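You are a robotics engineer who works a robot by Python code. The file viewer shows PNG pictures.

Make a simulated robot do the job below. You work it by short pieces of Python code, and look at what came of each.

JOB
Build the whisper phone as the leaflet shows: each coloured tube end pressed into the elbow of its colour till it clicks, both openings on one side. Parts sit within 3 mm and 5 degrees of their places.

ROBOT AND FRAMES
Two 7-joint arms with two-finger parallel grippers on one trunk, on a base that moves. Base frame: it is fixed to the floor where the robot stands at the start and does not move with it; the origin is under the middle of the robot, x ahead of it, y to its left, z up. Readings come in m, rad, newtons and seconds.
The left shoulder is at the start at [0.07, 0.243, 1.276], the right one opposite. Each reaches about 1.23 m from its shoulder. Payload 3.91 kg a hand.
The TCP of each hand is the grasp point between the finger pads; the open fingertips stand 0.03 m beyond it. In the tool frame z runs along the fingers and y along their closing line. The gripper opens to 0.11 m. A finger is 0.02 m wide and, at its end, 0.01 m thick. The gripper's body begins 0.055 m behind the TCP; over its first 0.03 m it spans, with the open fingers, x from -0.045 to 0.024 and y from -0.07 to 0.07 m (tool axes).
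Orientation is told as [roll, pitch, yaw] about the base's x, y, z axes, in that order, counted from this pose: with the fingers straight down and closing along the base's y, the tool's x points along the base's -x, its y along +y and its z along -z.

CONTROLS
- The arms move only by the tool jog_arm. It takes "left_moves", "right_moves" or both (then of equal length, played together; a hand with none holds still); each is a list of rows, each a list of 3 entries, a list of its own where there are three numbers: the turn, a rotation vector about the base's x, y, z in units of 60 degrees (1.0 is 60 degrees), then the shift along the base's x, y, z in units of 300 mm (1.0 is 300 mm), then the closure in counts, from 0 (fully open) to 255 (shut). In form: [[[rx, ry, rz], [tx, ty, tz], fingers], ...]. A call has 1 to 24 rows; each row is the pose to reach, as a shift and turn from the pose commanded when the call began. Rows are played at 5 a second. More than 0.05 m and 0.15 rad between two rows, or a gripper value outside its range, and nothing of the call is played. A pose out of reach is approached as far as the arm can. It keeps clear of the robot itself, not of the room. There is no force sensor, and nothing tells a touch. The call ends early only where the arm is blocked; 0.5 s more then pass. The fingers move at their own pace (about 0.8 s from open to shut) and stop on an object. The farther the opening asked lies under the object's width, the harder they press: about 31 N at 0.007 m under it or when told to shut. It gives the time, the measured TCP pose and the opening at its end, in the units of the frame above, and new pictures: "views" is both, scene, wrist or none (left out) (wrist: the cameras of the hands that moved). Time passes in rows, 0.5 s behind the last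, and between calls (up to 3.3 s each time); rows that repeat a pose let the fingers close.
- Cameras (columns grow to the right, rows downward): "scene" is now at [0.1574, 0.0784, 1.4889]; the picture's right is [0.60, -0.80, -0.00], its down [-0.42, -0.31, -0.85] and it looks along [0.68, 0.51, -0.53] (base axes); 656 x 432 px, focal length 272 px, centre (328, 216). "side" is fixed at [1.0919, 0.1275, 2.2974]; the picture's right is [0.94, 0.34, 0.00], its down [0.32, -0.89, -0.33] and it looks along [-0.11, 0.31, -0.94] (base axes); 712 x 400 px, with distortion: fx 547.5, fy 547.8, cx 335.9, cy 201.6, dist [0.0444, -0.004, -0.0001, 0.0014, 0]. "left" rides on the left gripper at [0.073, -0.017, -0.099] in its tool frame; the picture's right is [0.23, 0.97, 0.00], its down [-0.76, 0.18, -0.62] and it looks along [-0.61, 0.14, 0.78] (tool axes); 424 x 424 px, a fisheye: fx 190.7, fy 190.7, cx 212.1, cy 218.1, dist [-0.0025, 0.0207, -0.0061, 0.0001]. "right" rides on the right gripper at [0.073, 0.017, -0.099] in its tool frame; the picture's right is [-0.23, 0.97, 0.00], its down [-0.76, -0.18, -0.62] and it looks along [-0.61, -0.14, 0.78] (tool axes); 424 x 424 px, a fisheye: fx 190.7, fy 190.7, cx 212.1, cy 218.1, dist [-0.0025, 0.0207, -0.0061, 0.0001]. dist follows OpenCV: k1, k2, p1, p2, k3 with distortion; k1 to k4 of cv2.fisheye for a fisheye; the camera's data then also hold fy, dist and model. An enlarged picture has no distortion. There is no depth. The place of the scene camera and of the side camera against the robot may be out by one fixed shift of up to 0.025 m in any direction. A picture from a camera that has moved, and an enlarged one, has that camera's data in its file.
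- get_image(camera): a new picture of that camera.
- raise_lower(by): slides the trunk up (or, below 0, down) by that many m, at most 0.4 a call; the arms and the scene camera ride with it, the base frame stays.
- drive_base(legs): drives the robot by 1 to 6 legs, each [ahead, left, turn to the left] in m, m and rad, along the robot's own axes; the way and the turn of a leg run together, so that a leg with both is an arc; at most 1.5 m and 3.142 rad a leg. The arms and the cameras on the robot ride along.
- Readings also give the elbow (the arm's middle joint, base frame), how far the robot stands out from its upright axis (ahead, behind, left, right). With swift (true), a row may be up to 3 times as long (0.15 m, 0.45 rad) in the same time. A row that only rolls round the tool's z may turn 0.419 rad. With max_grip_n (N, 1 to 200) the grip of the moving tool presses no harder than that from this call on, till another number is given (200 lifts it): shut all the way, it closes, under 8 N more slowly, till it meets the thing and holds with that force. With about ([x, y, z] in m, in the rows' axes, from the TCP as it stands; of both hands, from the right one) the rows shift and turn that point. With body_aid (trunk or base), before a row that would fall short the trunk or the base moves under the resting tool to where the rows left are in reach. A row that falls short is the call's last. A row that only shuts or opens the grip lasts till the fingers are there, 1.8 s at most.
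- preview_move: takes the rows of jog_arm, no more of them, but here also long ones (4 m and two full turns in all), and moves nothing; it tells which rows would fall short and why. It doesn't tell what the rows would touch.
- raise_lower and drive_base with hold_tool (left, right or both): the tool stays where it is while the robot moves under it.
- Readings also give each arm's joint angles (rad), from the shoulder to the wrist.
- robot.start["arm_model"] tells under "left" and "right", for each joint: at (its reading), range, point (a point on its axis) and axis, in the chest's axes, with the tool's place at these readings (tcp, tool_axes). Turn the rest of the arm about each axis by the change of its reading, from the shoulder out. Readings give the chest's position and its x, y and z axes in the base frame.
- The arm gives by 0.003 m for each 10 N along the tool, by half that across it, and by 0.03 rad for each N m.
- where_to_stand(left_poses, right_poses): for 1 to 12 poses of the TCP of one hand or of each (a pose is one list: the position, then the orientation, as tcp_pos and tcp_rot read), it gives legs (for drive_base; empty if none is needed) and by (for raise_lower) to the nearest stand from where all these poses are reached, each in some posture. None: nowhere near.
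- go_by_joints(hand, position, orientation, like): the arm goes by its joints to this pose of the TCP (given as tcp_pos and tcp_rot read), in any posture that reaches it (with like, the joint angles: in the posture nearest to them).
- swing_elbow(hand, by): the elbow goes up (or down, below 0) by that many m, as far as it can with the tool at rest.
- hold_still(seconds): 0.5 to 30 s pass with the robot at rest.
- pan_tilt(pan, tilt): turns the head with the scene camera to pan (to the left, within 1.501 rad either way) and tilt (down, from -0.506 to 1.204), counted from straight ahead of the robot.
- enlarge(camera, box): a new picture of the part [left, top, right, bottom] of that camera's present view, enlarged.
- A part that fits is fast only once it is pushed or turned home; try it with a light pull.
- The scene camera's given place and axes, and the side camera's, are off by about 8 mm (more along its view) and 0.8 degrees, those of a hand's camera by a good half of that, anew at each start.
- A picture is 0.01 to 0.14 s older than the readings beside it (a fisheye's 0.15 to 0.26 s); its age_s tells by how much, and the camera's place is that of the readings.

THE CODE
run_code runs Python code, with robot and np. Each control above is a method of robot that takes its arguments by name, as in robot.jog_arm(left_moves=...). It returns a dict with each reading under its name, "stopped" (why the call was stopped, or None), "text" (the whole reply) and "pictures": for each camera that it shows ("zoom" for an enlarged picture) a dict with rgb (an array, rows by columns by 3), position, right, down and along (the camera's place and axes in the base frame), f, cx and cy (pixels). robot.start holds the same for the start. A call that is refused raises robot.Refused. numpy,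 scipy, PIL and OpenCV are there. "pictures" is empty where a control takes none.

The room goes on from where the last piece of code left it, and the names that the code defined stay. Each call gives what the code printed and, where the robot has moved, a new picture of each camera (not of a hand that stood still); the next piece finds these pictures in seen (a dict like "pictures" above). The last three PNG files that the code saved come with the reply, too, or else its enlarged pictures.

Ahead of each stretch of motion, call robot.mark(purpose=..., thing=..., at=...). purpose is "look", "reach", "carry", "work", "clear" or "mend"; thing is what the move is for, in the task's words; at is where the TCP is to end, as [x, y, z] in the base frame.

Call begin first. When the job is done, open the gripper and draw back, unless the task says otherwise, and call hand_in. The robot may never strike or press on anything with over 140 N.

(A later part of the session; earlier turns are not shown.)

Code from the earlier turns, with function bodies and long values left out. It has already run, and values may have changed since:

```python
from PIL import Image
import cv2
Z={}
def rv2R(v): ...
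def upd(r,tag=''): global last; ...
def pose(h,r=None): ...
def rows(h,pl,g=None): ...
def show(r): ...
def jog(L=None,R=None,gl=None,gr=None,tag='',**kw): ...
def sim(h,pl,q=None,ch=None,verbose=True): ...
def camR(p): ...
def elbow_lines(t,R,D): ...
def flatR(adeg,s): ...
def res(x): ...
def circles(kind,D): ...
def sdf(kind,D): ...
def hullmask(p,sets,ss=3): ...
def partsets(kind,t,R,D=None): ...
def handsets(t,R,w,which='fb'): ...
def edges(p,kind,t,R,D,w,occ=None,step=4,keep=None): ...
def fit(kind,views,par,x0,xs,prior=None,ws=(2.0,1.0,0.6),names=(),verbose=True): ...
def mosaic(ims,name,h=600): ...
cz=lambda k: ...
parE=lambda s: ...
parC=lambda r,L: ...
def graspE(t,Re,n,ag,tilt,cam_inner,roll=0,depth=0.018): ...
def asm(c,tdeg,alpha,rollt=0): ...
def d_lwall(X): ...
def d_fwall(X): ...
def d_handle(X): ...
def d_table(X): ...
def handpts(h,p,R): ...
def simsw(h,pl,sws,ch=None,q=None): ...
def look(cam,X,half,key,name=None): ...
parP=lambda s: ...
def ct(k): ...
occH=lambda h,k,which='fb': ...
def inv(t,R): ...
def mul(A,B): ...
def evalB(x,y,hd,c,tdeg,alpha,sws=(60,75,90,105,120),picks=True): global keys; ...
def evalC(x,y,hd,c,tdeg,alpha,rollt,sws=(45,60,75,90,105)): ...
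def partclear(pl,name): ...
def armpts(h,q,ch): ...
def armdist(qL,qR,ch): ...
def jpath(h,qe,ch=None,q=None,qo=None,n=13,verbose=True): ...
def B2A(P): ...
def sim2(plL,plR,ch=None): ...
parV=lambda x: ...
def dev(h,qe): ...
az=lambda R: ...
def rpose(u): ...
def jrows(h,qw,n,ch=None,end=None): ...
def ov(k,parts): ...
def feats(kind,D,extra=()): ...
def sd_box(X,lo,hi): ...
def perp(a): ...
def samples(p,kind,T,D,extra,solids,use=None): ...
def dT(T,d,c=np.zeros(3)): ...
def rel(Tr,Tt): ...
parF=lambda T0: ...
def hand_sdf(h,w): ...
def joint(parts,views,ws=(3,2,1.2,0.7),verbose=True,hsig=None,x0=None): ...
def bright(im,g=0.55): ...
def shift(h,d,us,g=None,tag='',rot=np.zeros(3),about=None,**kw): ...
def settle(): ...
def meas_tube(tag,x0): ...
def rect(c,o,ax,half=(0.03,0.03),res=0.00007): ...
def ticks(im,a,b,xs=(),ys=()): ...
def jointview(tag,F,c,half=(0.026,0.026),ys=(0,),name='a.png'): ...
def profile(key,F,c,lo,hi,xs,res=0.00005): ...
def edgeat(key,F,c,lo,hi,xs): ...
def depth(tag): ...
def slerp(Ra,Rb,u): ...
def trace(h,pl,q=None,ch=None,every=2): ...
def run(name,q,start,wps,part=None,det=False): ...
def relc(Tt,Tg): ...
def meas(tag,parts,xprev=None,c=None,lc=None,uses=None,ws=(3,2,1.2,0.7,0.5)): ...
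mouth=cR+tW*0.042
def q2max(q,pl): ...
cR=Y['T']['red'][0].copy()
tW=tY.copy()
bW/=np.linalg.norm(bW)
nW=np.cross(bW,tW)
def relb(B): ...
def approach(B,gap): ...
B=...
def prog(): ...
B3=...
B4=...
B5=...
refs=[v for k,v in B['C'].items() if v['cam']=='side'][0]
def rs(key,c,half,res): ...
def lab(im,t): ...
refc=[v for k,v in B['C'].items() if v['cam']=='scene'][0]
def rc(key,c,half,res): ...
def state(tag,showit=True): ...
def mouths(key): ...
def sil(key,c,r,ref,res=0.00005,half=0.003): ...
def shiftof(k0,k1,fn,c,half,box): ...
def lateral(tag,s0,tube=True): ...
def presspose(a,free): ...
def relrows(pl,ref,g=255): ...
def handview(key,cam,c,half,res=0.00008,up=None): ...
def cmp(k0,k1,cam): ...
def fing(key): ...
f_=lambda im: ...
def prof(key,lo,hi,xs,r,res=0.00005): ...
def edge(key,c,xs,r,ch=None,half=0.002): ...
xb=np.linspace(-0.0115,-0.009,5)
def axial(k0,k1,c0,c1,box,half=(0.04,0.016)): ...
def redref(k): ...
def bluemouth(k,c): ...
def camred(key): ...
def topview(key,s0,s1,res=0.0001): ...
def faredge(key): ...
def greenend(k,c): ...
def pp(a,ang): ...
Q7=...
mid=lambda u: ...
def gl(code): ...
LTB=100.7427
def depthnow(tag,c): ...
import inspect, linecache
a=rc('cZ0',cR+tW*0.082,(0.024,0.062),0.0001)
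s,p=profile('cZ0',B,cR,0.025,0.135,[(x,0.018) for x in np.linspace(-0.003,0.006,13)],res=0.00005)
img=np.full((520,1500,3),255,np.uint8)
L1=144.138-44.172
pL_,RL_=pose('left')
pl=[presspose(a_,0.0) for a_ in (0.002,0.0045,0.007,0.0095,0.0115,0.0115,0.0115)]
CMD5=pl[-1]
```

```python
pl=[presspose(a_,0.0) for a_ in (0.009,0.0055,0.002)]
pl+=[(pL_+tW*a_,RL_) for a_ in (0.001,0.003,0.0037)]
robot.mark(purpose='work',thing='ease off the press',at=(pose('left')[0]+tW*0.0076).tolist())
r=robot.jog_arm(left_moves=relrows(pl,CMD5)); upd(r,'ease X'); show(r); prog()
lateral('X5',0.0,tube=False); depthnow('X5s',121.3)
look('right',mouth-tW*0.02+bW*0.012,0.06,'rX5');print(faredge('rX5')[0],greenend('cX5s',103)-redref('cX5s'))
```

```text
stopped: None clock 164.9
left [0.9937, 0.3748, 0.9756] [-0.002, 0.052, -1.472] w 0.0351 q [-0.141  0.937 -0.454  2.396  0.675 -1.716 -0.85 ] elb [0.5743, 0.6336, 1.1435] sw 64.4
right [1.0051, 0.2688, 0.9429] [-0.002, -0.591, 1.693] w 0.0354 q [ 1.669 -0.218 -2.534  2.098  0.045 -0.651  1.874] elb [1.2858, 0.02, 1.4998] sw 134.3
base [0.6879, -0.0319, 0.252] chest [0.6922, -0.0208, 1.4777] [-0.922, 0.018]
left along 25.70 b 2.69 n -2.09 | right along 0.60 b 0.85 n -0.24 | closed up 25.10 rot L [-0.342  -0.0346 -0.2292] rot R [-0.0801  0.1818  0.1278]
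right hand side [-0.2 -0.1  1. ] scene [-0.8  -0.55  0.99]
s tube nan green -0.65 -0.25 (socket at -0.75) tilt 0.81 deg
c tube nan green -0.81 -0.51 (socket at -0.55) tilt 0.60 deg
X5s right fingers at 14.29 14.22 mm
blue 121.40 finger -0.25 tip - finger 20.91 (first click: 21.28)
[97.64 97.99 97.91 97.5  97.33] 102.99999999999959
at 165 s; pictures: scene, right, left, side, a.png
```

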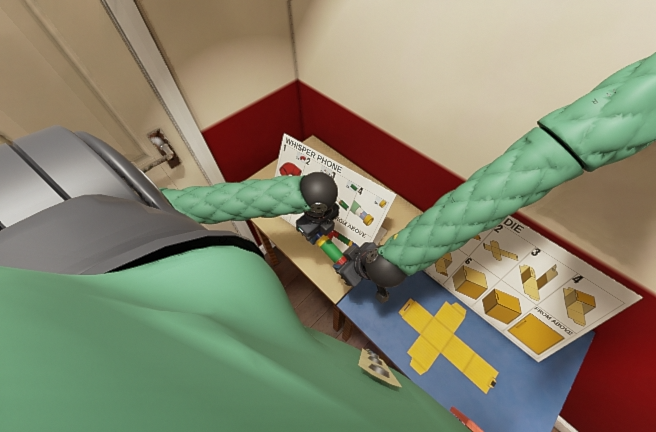

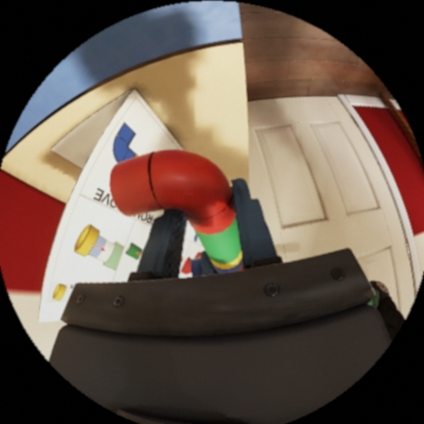

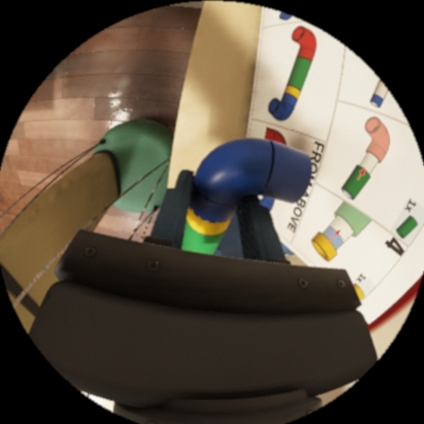

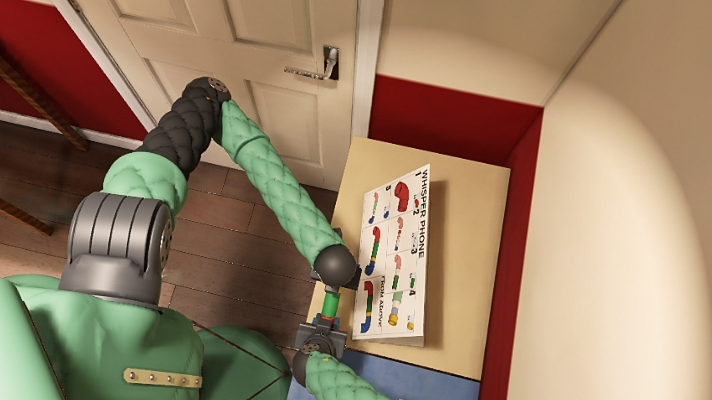

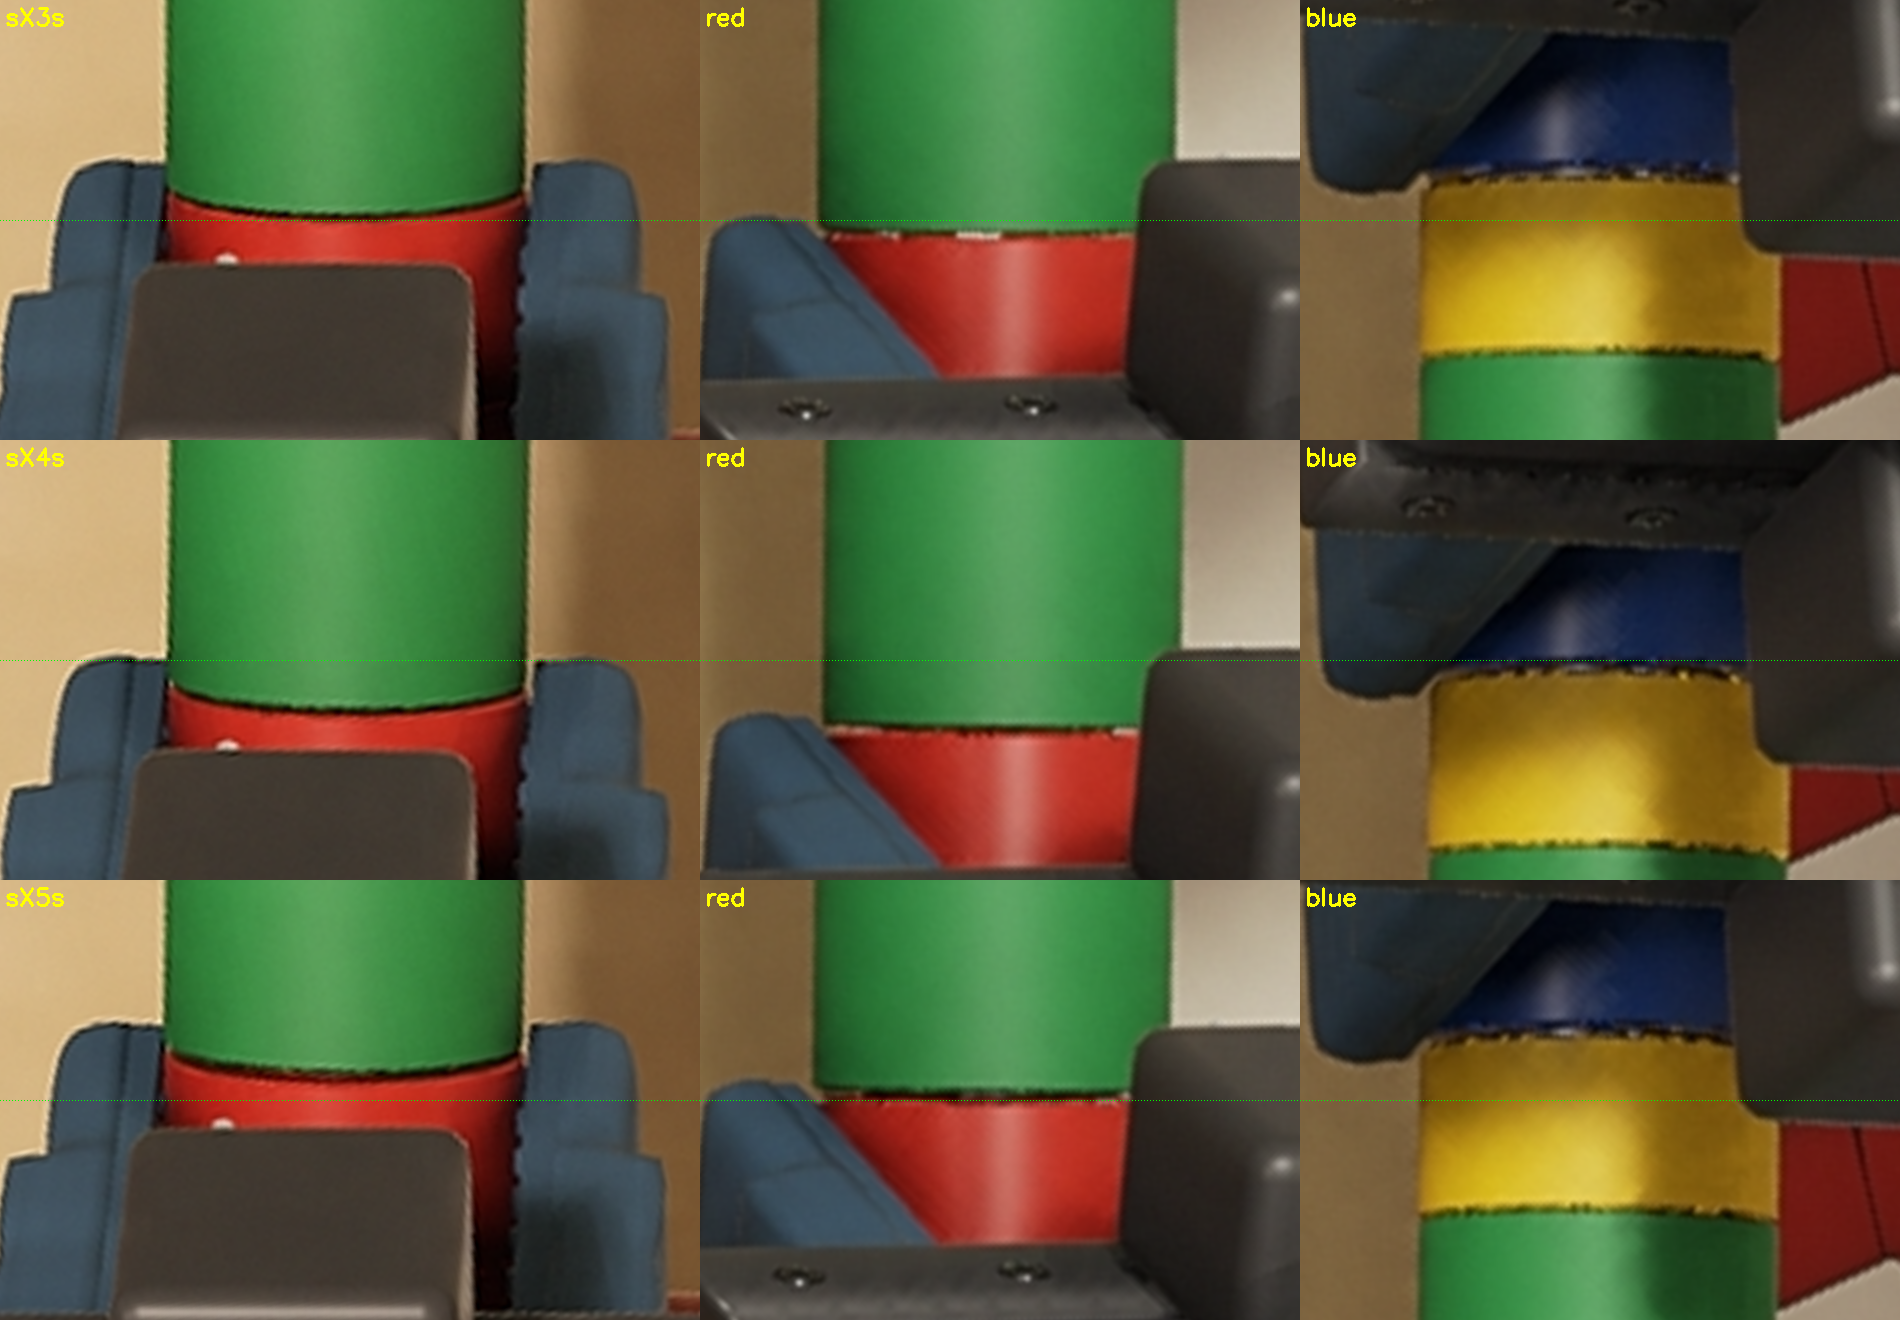

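```python
robot.mark(purpose='work',thing='light pull to check the click',at=(pose('left')[0]+tW*0.001).tolist())
r=shift('left',tW*0.0017,[0.45,0.8,1],g=255,tag='pull X'); prog()
lateral('X6',0.0,tube=False); depthnow('X6s',122.4)
look('right',mouth-tW*0.02+bW*0.012,0.06,'rX6');print(faredge('rX6')[0],greenend('cX6s',104)-redref('cX6s'))
```

```text
stopped: None clock 165.6
left [0.9928, 0.3774, 0.9754] [-0.005, 0.057, -1.47] w 0.0351 q [-0.141  0.939 -0.452  2.398  0.677 -1.721 -0.846] elb [0.5722, 0.635, 1.1452] sw 64.5
right [1.005, 0.2687, 0.943] [-0.002, -0.593, 1.692] w 0.0354 q [ 1.669 -0.216 -2.534  2.1    0.045 -0.651  1.874] elb [1.2858, 0.02, 1.4998] sw 134.3
base [0.6879, -0.0319, 0.252] chest [0.6921, -0.0208, 1.4777] [-0.922, 0.018]
left along 23.20 b 2.09 n -3.06 | right along 0.65 b 0.74 n -0.12 | closed up 22.55 rot L [-0.0744  0.1649 -0.1047] rot R [0.0338 0.1957 0.0707]
right hand side [-0.3  -0.35  0.99] scene [-0.75 -0.4   0.99]
s tube nan green -0.59 -0.30 (socket at -0.85) tilt 0.60 deg
c tube nan green -0.53 -0.29 (socket at -0.50) tilt 0.49 deg
X6s right fingers at 14.02 13.94 mm
blue 122.87 finger -0.35 tip - finger 22.48 (first click: 21.28)
[98.17 98.46 98.19 97.54 97.12] 104.29999999999957
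at 166 s; pictures: scene, side, a.png
```

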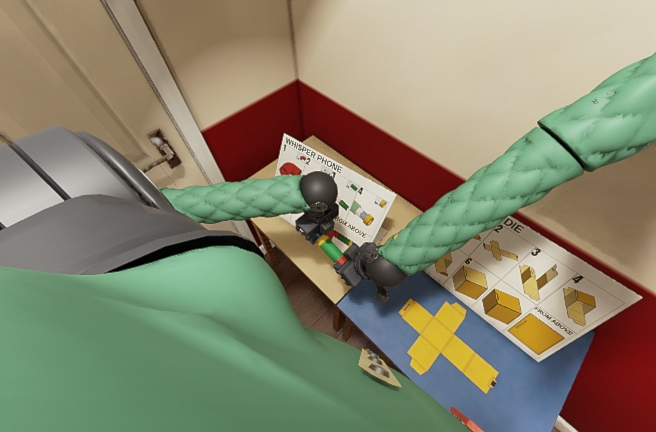

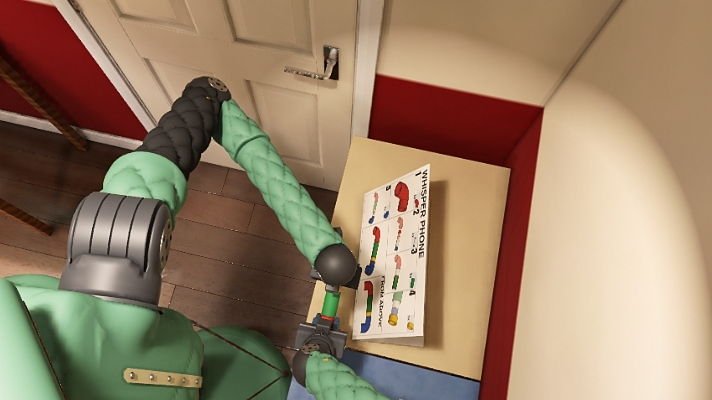

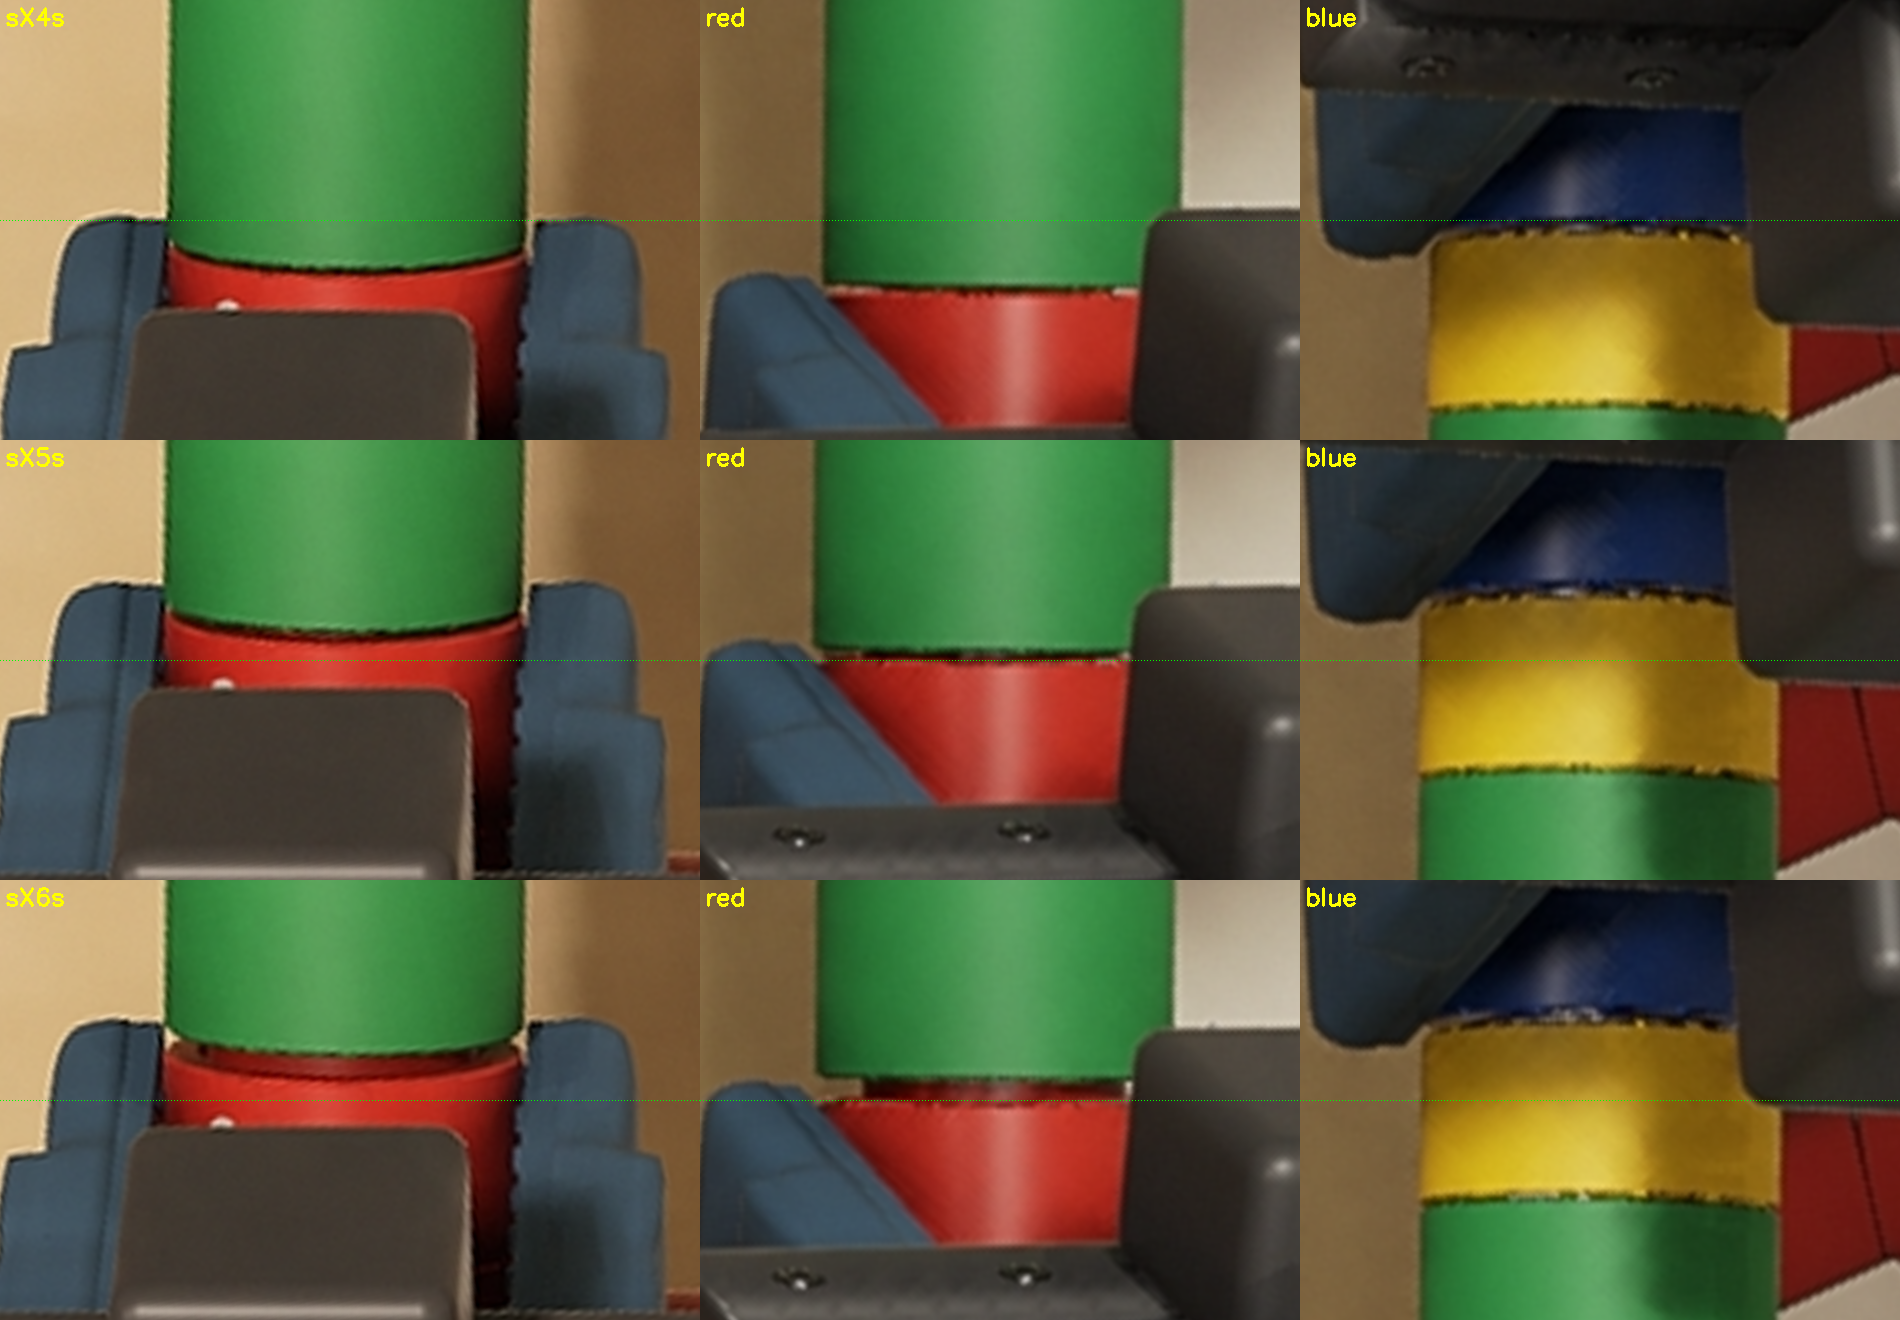

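```python
print([k for k in Z if k[0]=='r'])
for k in ('rY2','rB1','rB2','rB3','rB4','rB5','rM3','rQ7','rX2','rX3','rX4','rX5','rX6'):
    if k in Z:
        try: print(k,faredge(k)[0])
        except Exception as e: print(k,e)
def green_line(tag,s0=0.0):
    o=[]
    for nm,ref in (('s',refs),('c',refc)):
        g1=sil(nm+tag,cR+tW*(0.052+s0),0.018,ref)[0].mean();g2=sil(nm+tag,cR+tW*(0.08+s0),0.018,ref)[0].mean();o+=[g1,g2,np.degrees((g2-g1)/28)]
    fs=shiftof('sY2','s'+tag,rs,cR+tW*0.035,(0.035,0.022),(60,230,330,600));fc=shiftof('cY2','c'+tag,rc,cR+tW*0.035,(0.04,0.022),(180,250,420,600))
    return np.round(o,2),np.round(fs,2),np.round(fc,2)
for t in ('Y2','B1','B2','B3','B4','B5','X2','X3','X4','X5','X6'):
    try: print(t,*green_line(t))
    except Exception as e: print(t,e)
for G_ in (B,B3,B4,B5,Q7): print(rel(G_['T']['red'],G_['T']['tube']),'|',relb(G_))
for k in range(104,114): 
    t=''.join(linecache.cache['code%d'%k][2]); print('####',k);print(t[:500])
```

```text
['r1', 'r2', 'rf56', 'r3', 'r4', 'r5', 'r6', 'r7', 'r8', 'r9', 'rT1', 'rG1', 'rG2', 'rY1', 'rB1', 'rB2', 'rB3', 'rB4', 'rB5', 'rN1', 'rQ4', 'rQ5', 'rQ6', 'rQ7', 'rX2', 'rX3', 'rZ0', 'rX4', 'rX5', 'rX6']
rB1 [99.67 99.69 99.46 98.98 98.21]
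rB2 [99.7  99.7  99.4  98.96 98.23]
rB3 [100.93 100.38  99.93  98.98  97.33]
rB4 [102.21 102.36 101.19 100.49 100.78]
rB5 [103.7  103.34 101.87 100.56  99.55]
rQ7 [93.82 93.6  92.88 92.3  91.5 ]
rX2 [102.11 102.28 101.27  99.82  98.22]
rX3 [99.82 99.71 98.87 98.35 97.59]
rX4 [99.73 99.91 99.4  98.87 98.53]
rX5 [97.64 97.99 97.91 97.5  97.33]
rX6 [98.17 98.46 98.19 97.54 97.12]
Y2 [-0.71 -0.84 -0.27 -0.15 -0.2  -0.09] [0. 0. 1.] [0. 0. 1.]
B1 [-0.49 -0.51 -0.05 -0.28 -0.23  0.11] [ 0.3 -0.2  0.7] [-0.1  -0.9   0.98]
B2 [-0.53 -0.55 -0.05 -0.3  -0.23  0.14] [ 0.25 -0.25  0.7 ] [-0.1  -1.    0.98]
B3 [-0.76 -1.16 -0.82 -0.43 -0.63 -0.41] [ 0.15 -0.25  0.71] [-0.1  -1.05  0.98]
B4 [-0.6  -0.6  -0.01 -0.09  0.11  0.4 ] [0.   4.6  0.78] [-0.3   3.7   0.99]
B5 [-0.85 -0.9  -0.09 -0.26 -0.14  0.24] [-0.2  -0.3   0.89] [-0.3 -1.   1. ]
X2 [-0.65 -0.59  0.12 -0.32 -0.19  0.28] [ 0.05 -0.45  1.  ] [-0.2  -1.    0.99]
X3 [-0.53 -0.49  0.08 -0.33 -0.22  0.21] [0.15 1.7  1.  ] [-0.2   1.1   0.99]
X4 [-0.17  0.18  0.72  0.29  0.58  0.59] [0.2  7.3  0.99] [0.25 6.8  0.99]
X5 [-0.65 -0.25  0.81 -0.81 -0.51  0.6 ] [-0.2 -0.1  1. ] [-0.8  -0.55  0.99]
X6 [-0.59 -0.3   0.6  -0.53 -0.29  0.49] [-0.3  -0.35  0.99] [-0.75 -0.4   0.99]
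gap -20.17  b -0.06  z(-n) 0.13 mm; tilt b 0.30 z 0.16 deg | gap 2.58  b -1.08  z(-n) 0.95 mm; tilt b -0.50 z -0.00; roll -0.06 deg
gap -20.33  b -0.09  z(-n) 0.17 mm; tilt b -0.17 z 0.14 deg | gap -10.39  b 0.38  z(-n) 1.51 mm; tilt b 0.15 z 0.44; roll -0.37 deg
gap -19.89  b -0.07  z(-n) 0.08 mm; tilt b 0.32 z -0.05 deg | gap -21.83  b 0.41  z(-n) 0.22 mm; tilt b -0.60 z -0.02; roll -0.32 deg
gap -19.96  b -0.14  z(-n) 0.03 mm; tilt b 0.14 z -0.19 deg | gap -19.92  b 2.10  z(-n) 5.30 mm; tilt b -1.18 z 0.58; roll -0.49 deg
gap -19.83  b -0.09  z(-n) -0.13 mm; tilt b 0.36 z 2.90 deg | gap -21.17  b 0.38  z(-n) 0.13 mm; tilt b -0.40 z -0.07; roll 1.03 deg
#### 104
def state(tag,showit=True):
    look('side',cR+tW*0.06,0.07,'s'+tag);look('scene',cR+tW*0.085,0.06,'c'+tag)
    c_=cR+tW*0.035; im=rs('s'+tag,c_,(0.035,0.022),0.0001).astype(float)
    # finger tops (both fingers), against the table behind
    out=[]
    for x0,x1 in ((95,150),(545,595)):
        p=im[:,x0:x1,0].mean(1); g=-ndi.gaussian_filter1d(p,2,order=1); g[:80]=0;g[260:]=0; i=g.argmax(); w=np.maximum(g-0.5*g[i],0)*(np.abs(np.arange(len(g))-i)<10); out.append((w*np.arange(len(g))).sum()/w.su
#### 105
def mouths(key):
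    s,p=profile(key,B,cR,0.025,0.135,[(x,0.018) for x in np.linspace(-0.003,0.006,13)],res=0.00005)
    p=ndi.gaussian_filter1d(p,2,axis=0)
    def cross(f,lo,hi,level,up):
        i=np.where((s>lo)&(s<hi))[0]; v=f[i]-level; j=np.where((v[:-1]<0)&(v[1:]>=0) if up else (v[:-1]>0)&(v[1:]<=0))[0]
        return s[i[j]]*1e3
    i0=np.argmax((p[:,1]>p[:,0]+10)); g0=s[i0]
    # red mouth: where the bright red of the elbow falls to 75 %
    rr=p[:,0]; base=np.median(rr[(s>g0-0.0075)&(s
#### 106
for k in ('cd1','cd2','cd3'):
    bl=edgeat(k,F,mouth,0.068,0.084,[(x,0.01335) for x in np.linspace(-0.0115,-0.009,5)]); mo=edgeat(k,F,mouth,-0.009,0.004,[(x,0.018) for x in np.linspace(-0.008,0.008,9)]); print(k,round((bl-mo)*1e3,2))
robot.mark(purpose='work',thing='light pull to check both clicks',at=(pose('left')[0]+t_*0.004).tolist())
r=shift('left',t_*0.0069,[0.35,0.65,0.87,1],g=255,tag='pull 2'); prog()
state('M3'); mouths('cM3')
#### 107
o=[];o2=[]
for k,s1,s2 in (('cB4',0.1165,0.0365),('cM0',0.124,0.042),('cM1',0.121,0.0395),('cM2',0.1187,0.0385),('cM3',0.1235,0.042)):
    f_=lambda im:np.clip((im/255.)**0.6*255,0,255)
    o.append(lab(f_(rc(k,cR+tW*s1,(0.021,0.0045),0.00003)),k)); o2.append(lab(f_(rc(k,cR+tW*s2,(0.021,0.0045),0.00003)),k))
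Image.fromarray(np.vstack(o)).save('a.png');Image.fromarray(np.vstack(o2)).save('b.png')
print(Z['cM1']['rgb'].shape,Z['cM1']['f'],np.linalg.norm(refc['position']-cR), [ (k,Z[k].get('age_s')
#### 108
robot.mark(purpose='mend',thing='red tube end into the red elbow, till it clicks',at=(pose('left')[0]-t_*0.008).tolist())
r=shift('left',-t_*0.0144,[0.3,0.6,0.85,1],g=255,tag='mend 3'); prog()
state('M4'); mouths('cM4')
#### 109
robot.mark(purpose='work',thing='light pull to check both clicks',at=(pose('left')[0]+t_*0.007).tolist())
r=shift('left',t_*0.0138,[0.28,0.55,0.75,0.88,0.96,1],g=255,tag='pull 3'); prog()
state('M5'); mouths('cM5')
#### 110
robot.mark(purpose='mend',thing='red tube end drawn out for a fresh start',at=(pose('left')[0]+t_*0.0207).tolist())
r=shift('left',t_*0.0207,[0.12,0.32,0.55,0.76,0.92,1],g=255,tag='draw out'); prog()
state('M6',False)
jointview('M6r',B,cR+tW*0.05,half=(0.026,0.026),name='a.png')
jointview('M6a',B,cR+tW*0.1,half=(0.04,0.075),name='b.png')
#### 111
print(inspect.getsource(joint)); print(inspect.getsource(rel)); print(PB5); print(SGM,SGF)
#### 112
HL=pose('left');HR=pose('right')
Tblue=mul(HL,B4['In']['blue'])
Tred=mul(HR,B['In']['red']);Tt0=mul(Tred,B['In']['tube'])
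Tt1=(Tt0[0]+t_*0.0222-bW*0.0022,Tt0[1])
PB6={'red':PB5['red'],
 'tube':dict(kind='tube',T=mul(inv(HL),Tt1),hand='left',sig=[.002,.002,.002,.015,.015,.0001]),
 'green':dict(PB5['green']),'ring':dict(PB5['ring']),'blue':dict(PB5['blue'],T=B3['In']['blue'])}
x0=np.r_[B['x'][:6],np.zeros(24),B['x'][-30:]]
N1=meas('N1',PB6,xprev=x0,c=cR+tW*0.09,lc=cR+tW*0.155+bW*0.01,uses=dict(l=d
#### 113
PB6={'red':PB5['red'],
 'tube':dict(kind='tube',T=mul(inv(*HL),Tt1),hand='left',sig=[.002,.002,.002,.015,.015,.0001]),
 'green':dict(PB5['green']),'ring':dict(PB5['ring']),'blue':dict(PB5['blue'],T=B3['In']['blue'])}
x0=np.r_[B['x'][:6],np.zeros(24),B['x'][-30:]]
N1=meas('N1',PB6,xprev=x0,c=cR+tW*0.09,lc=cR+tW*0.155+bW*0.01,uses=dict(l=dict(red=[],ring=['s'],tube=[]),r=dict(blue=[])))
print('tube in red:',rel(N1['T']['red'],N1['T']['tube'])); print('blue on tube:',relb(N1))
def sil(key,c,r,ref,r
at 166 s; pictures: none, as the robot has not moved
```

```python
def warp_to(k0,k1):
    a,b=Z[k0],Z[k1];Ka=np.array([[a['f'],0,a['cx']],[0,a['f'],a['cy']],[0,0,1]]);Kb=np.array([[b['f'],0,b['cx']],[0,b['f'],b['cy']],[0,0,1]])
    # zoom views may be re-aimed: use their axes in the tool frame
    Ra=pose(a['cam'],a['rd'])[1].T@camR(a);Rb=pose(b['cam'],b['rd'])[1].T@camR(b)
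    Hm=Ka@Ra.T@Rb@np.linalg.inv(Kb)
    return cv2.warpPerspective(b['rgb'],Hm,a['rgb'].shape[1::-1],flags=cv2.INTER_CUBIC)
base=Z['rB2']['rgb'];print(base.shape,Z['rB2']['f'])
def redmask(im):
    im=im.astype(float);return (im[...,0]-1.6*im[...,1]-10)/(im[...,0]+20)
o=[]
for k in ('rB1','rB3','rB4','rB5','rQ7','rX6'):
    w=warp_to('rB2',k);g0=cv2.cvtColor(base,cv2.COLOR_RGB2GRAY).astype(float);g1=cv2.cvtColor(w,cv2.COLOR_RGB2GRAY).astype(float)
    d=np.clip(128+2.5*(w.astype(float)-base.astype(float)),0,255).astype(np.uint8);o.append(lab(cv2.resize(d,None,fx=1.5,fy=1.5),k))
Image.fromarray(np.vstack([np.hstack(o[:3]),np.hstack(o[3:])])).save('a.png')
Image.fromarray(cv2.resize(base,None,fx=2,fy=2)).save('b.png')
```

```text
(424, 424, 3) 355.0
at 166 s; pictures: a.png, b.png
```

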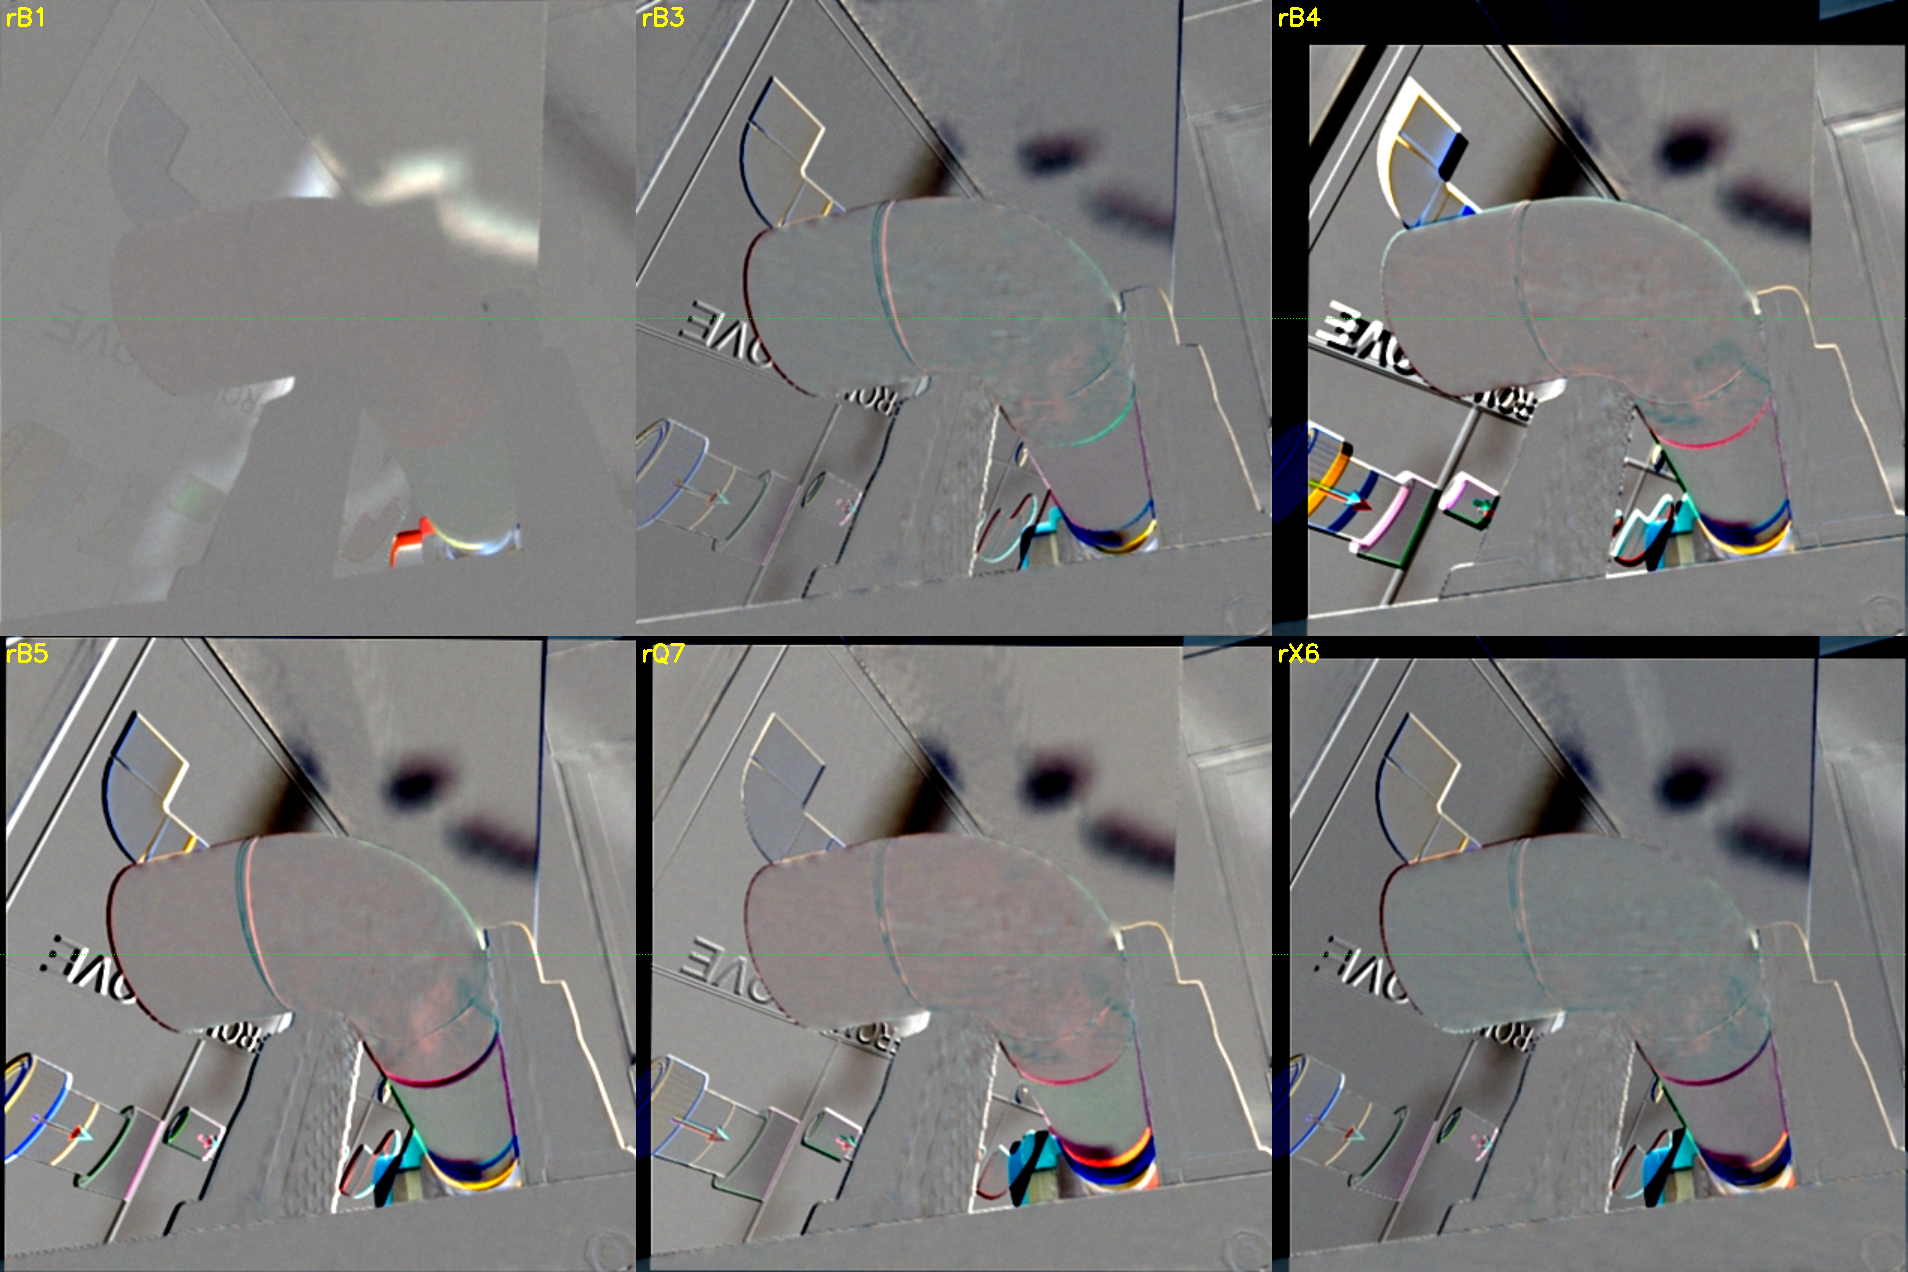

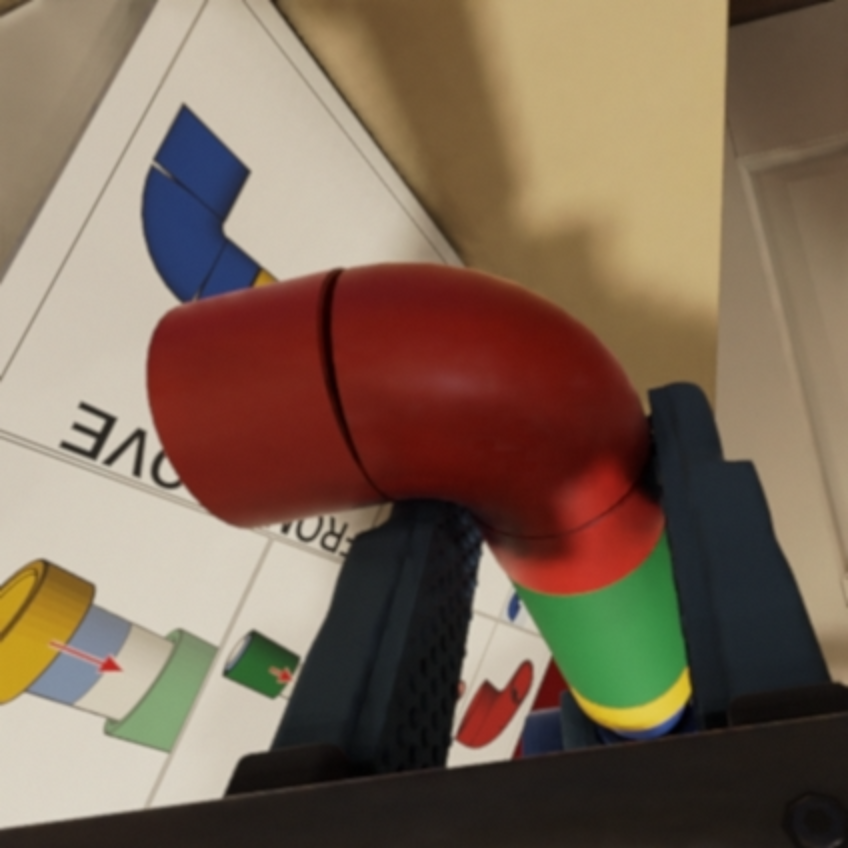

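```python
look('left',cR+tW*0.125+bW*0.01,0.05,'lW0')
cB=cR+tW*0.133
pL_,RL_=pose('left');REF0=(pL_.copy(),RL_.copy())
def yawed(deg,dt=0.0): 
    Rq=rv2R(nW*np.radians(deg));return cB+Rq@(pL_-cB)+tW*dt,Rq@RL_
pl=[yawed(d_) for d_ in (1.5,3.5,5,6)]
print(sim('left',pl))
robot.mark(purpose='mend',thing='blue elbow off the tube again, to redo the red click',at=pl[-1][0].tolist())
r=jog(L=pl,gl=255,tag='rock blue'); prog();CMD5=pl[-1]
lateral('W1',0.001,tube=False); state('W1s')
look('left',cR+tW*0.125+bW*0.01,0.05,'lW1')
w=warp_to('lW0','lW1');d=np.clip(128+2*(w.astype(float)-Z['lW0']['rgb']),0,255).astype(np.uint8)
mosaic([Z['lW0']['rgb'],w,d],'b.png',640)
Image.fromarray(np.rot90(rc('cW1s',cR+tW*0.082,(0.026,0.062),0.0001),-1)).save('c.png')
```

```text
sim left 4 rows q [-0.17  0.92 -0.42  2.38  0.66 -1.7  -0.78] err 0.0 elb [0.563 0.627 1.14 ] sw 63.9 {'leaf': (0.168, 0.097), 'lwall': (0.167, 0.449), 'fwall': (0.381, 0.37), 'handle': (0.172, 0.418), 'table': (0.286, 0.185), 'leaf2': (0.371, 0.328)}
[-0.1654  0.9247 -0.4216  2.3828  0.6571 -1.6995 -0.778 ]
stopped: None clock 166.8
left [0.9908, 0.3764, 0.9754] [0.01, 0.056, -1.401] w 0.0351 q [-0.162  0.932 -0.435  2.403  0.66  -1.714 -0.789] elb [0.565, 0.6273, 1.1434] sw 64.0
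right [1.0079, 0.2703, 0.9431] [-0.011, -0.593, 1.693] w 0.0354 q [ 1.67  -0.216 -2.536  2.096  0.045 -0.654  1.873] elb [1.2874, 0.0151, 1.5008] sw 134.5
base [0.6879, -0.0319, 0.252] chest [0.6921, -0.0209, 1.4777] [-0.922, 0.018]
left along 23.93 b -0.01 n -2.84 | right along -0.59 b 3.80 n -0.40 | closed up 24.52 rot L [-0.0203 -0.6958  3.7996] rot R [ 0.0858 -0.2289 -0.16  ]
right hand side [ 3.1  -0.2   0.98] scene [ 2.55 -0.55  0.98]
s tube nan green 1.62 0.27 (socket at 2.55) tilt -2.76 deg
c tube nan green 1.56 0.26 (socket at 2.80) tilt -2.66 deg
W1s right fingers at 14.17 14.27 mm
at 167 s; pictures: scene, right, left, side, a.png, b.png, c.png
```

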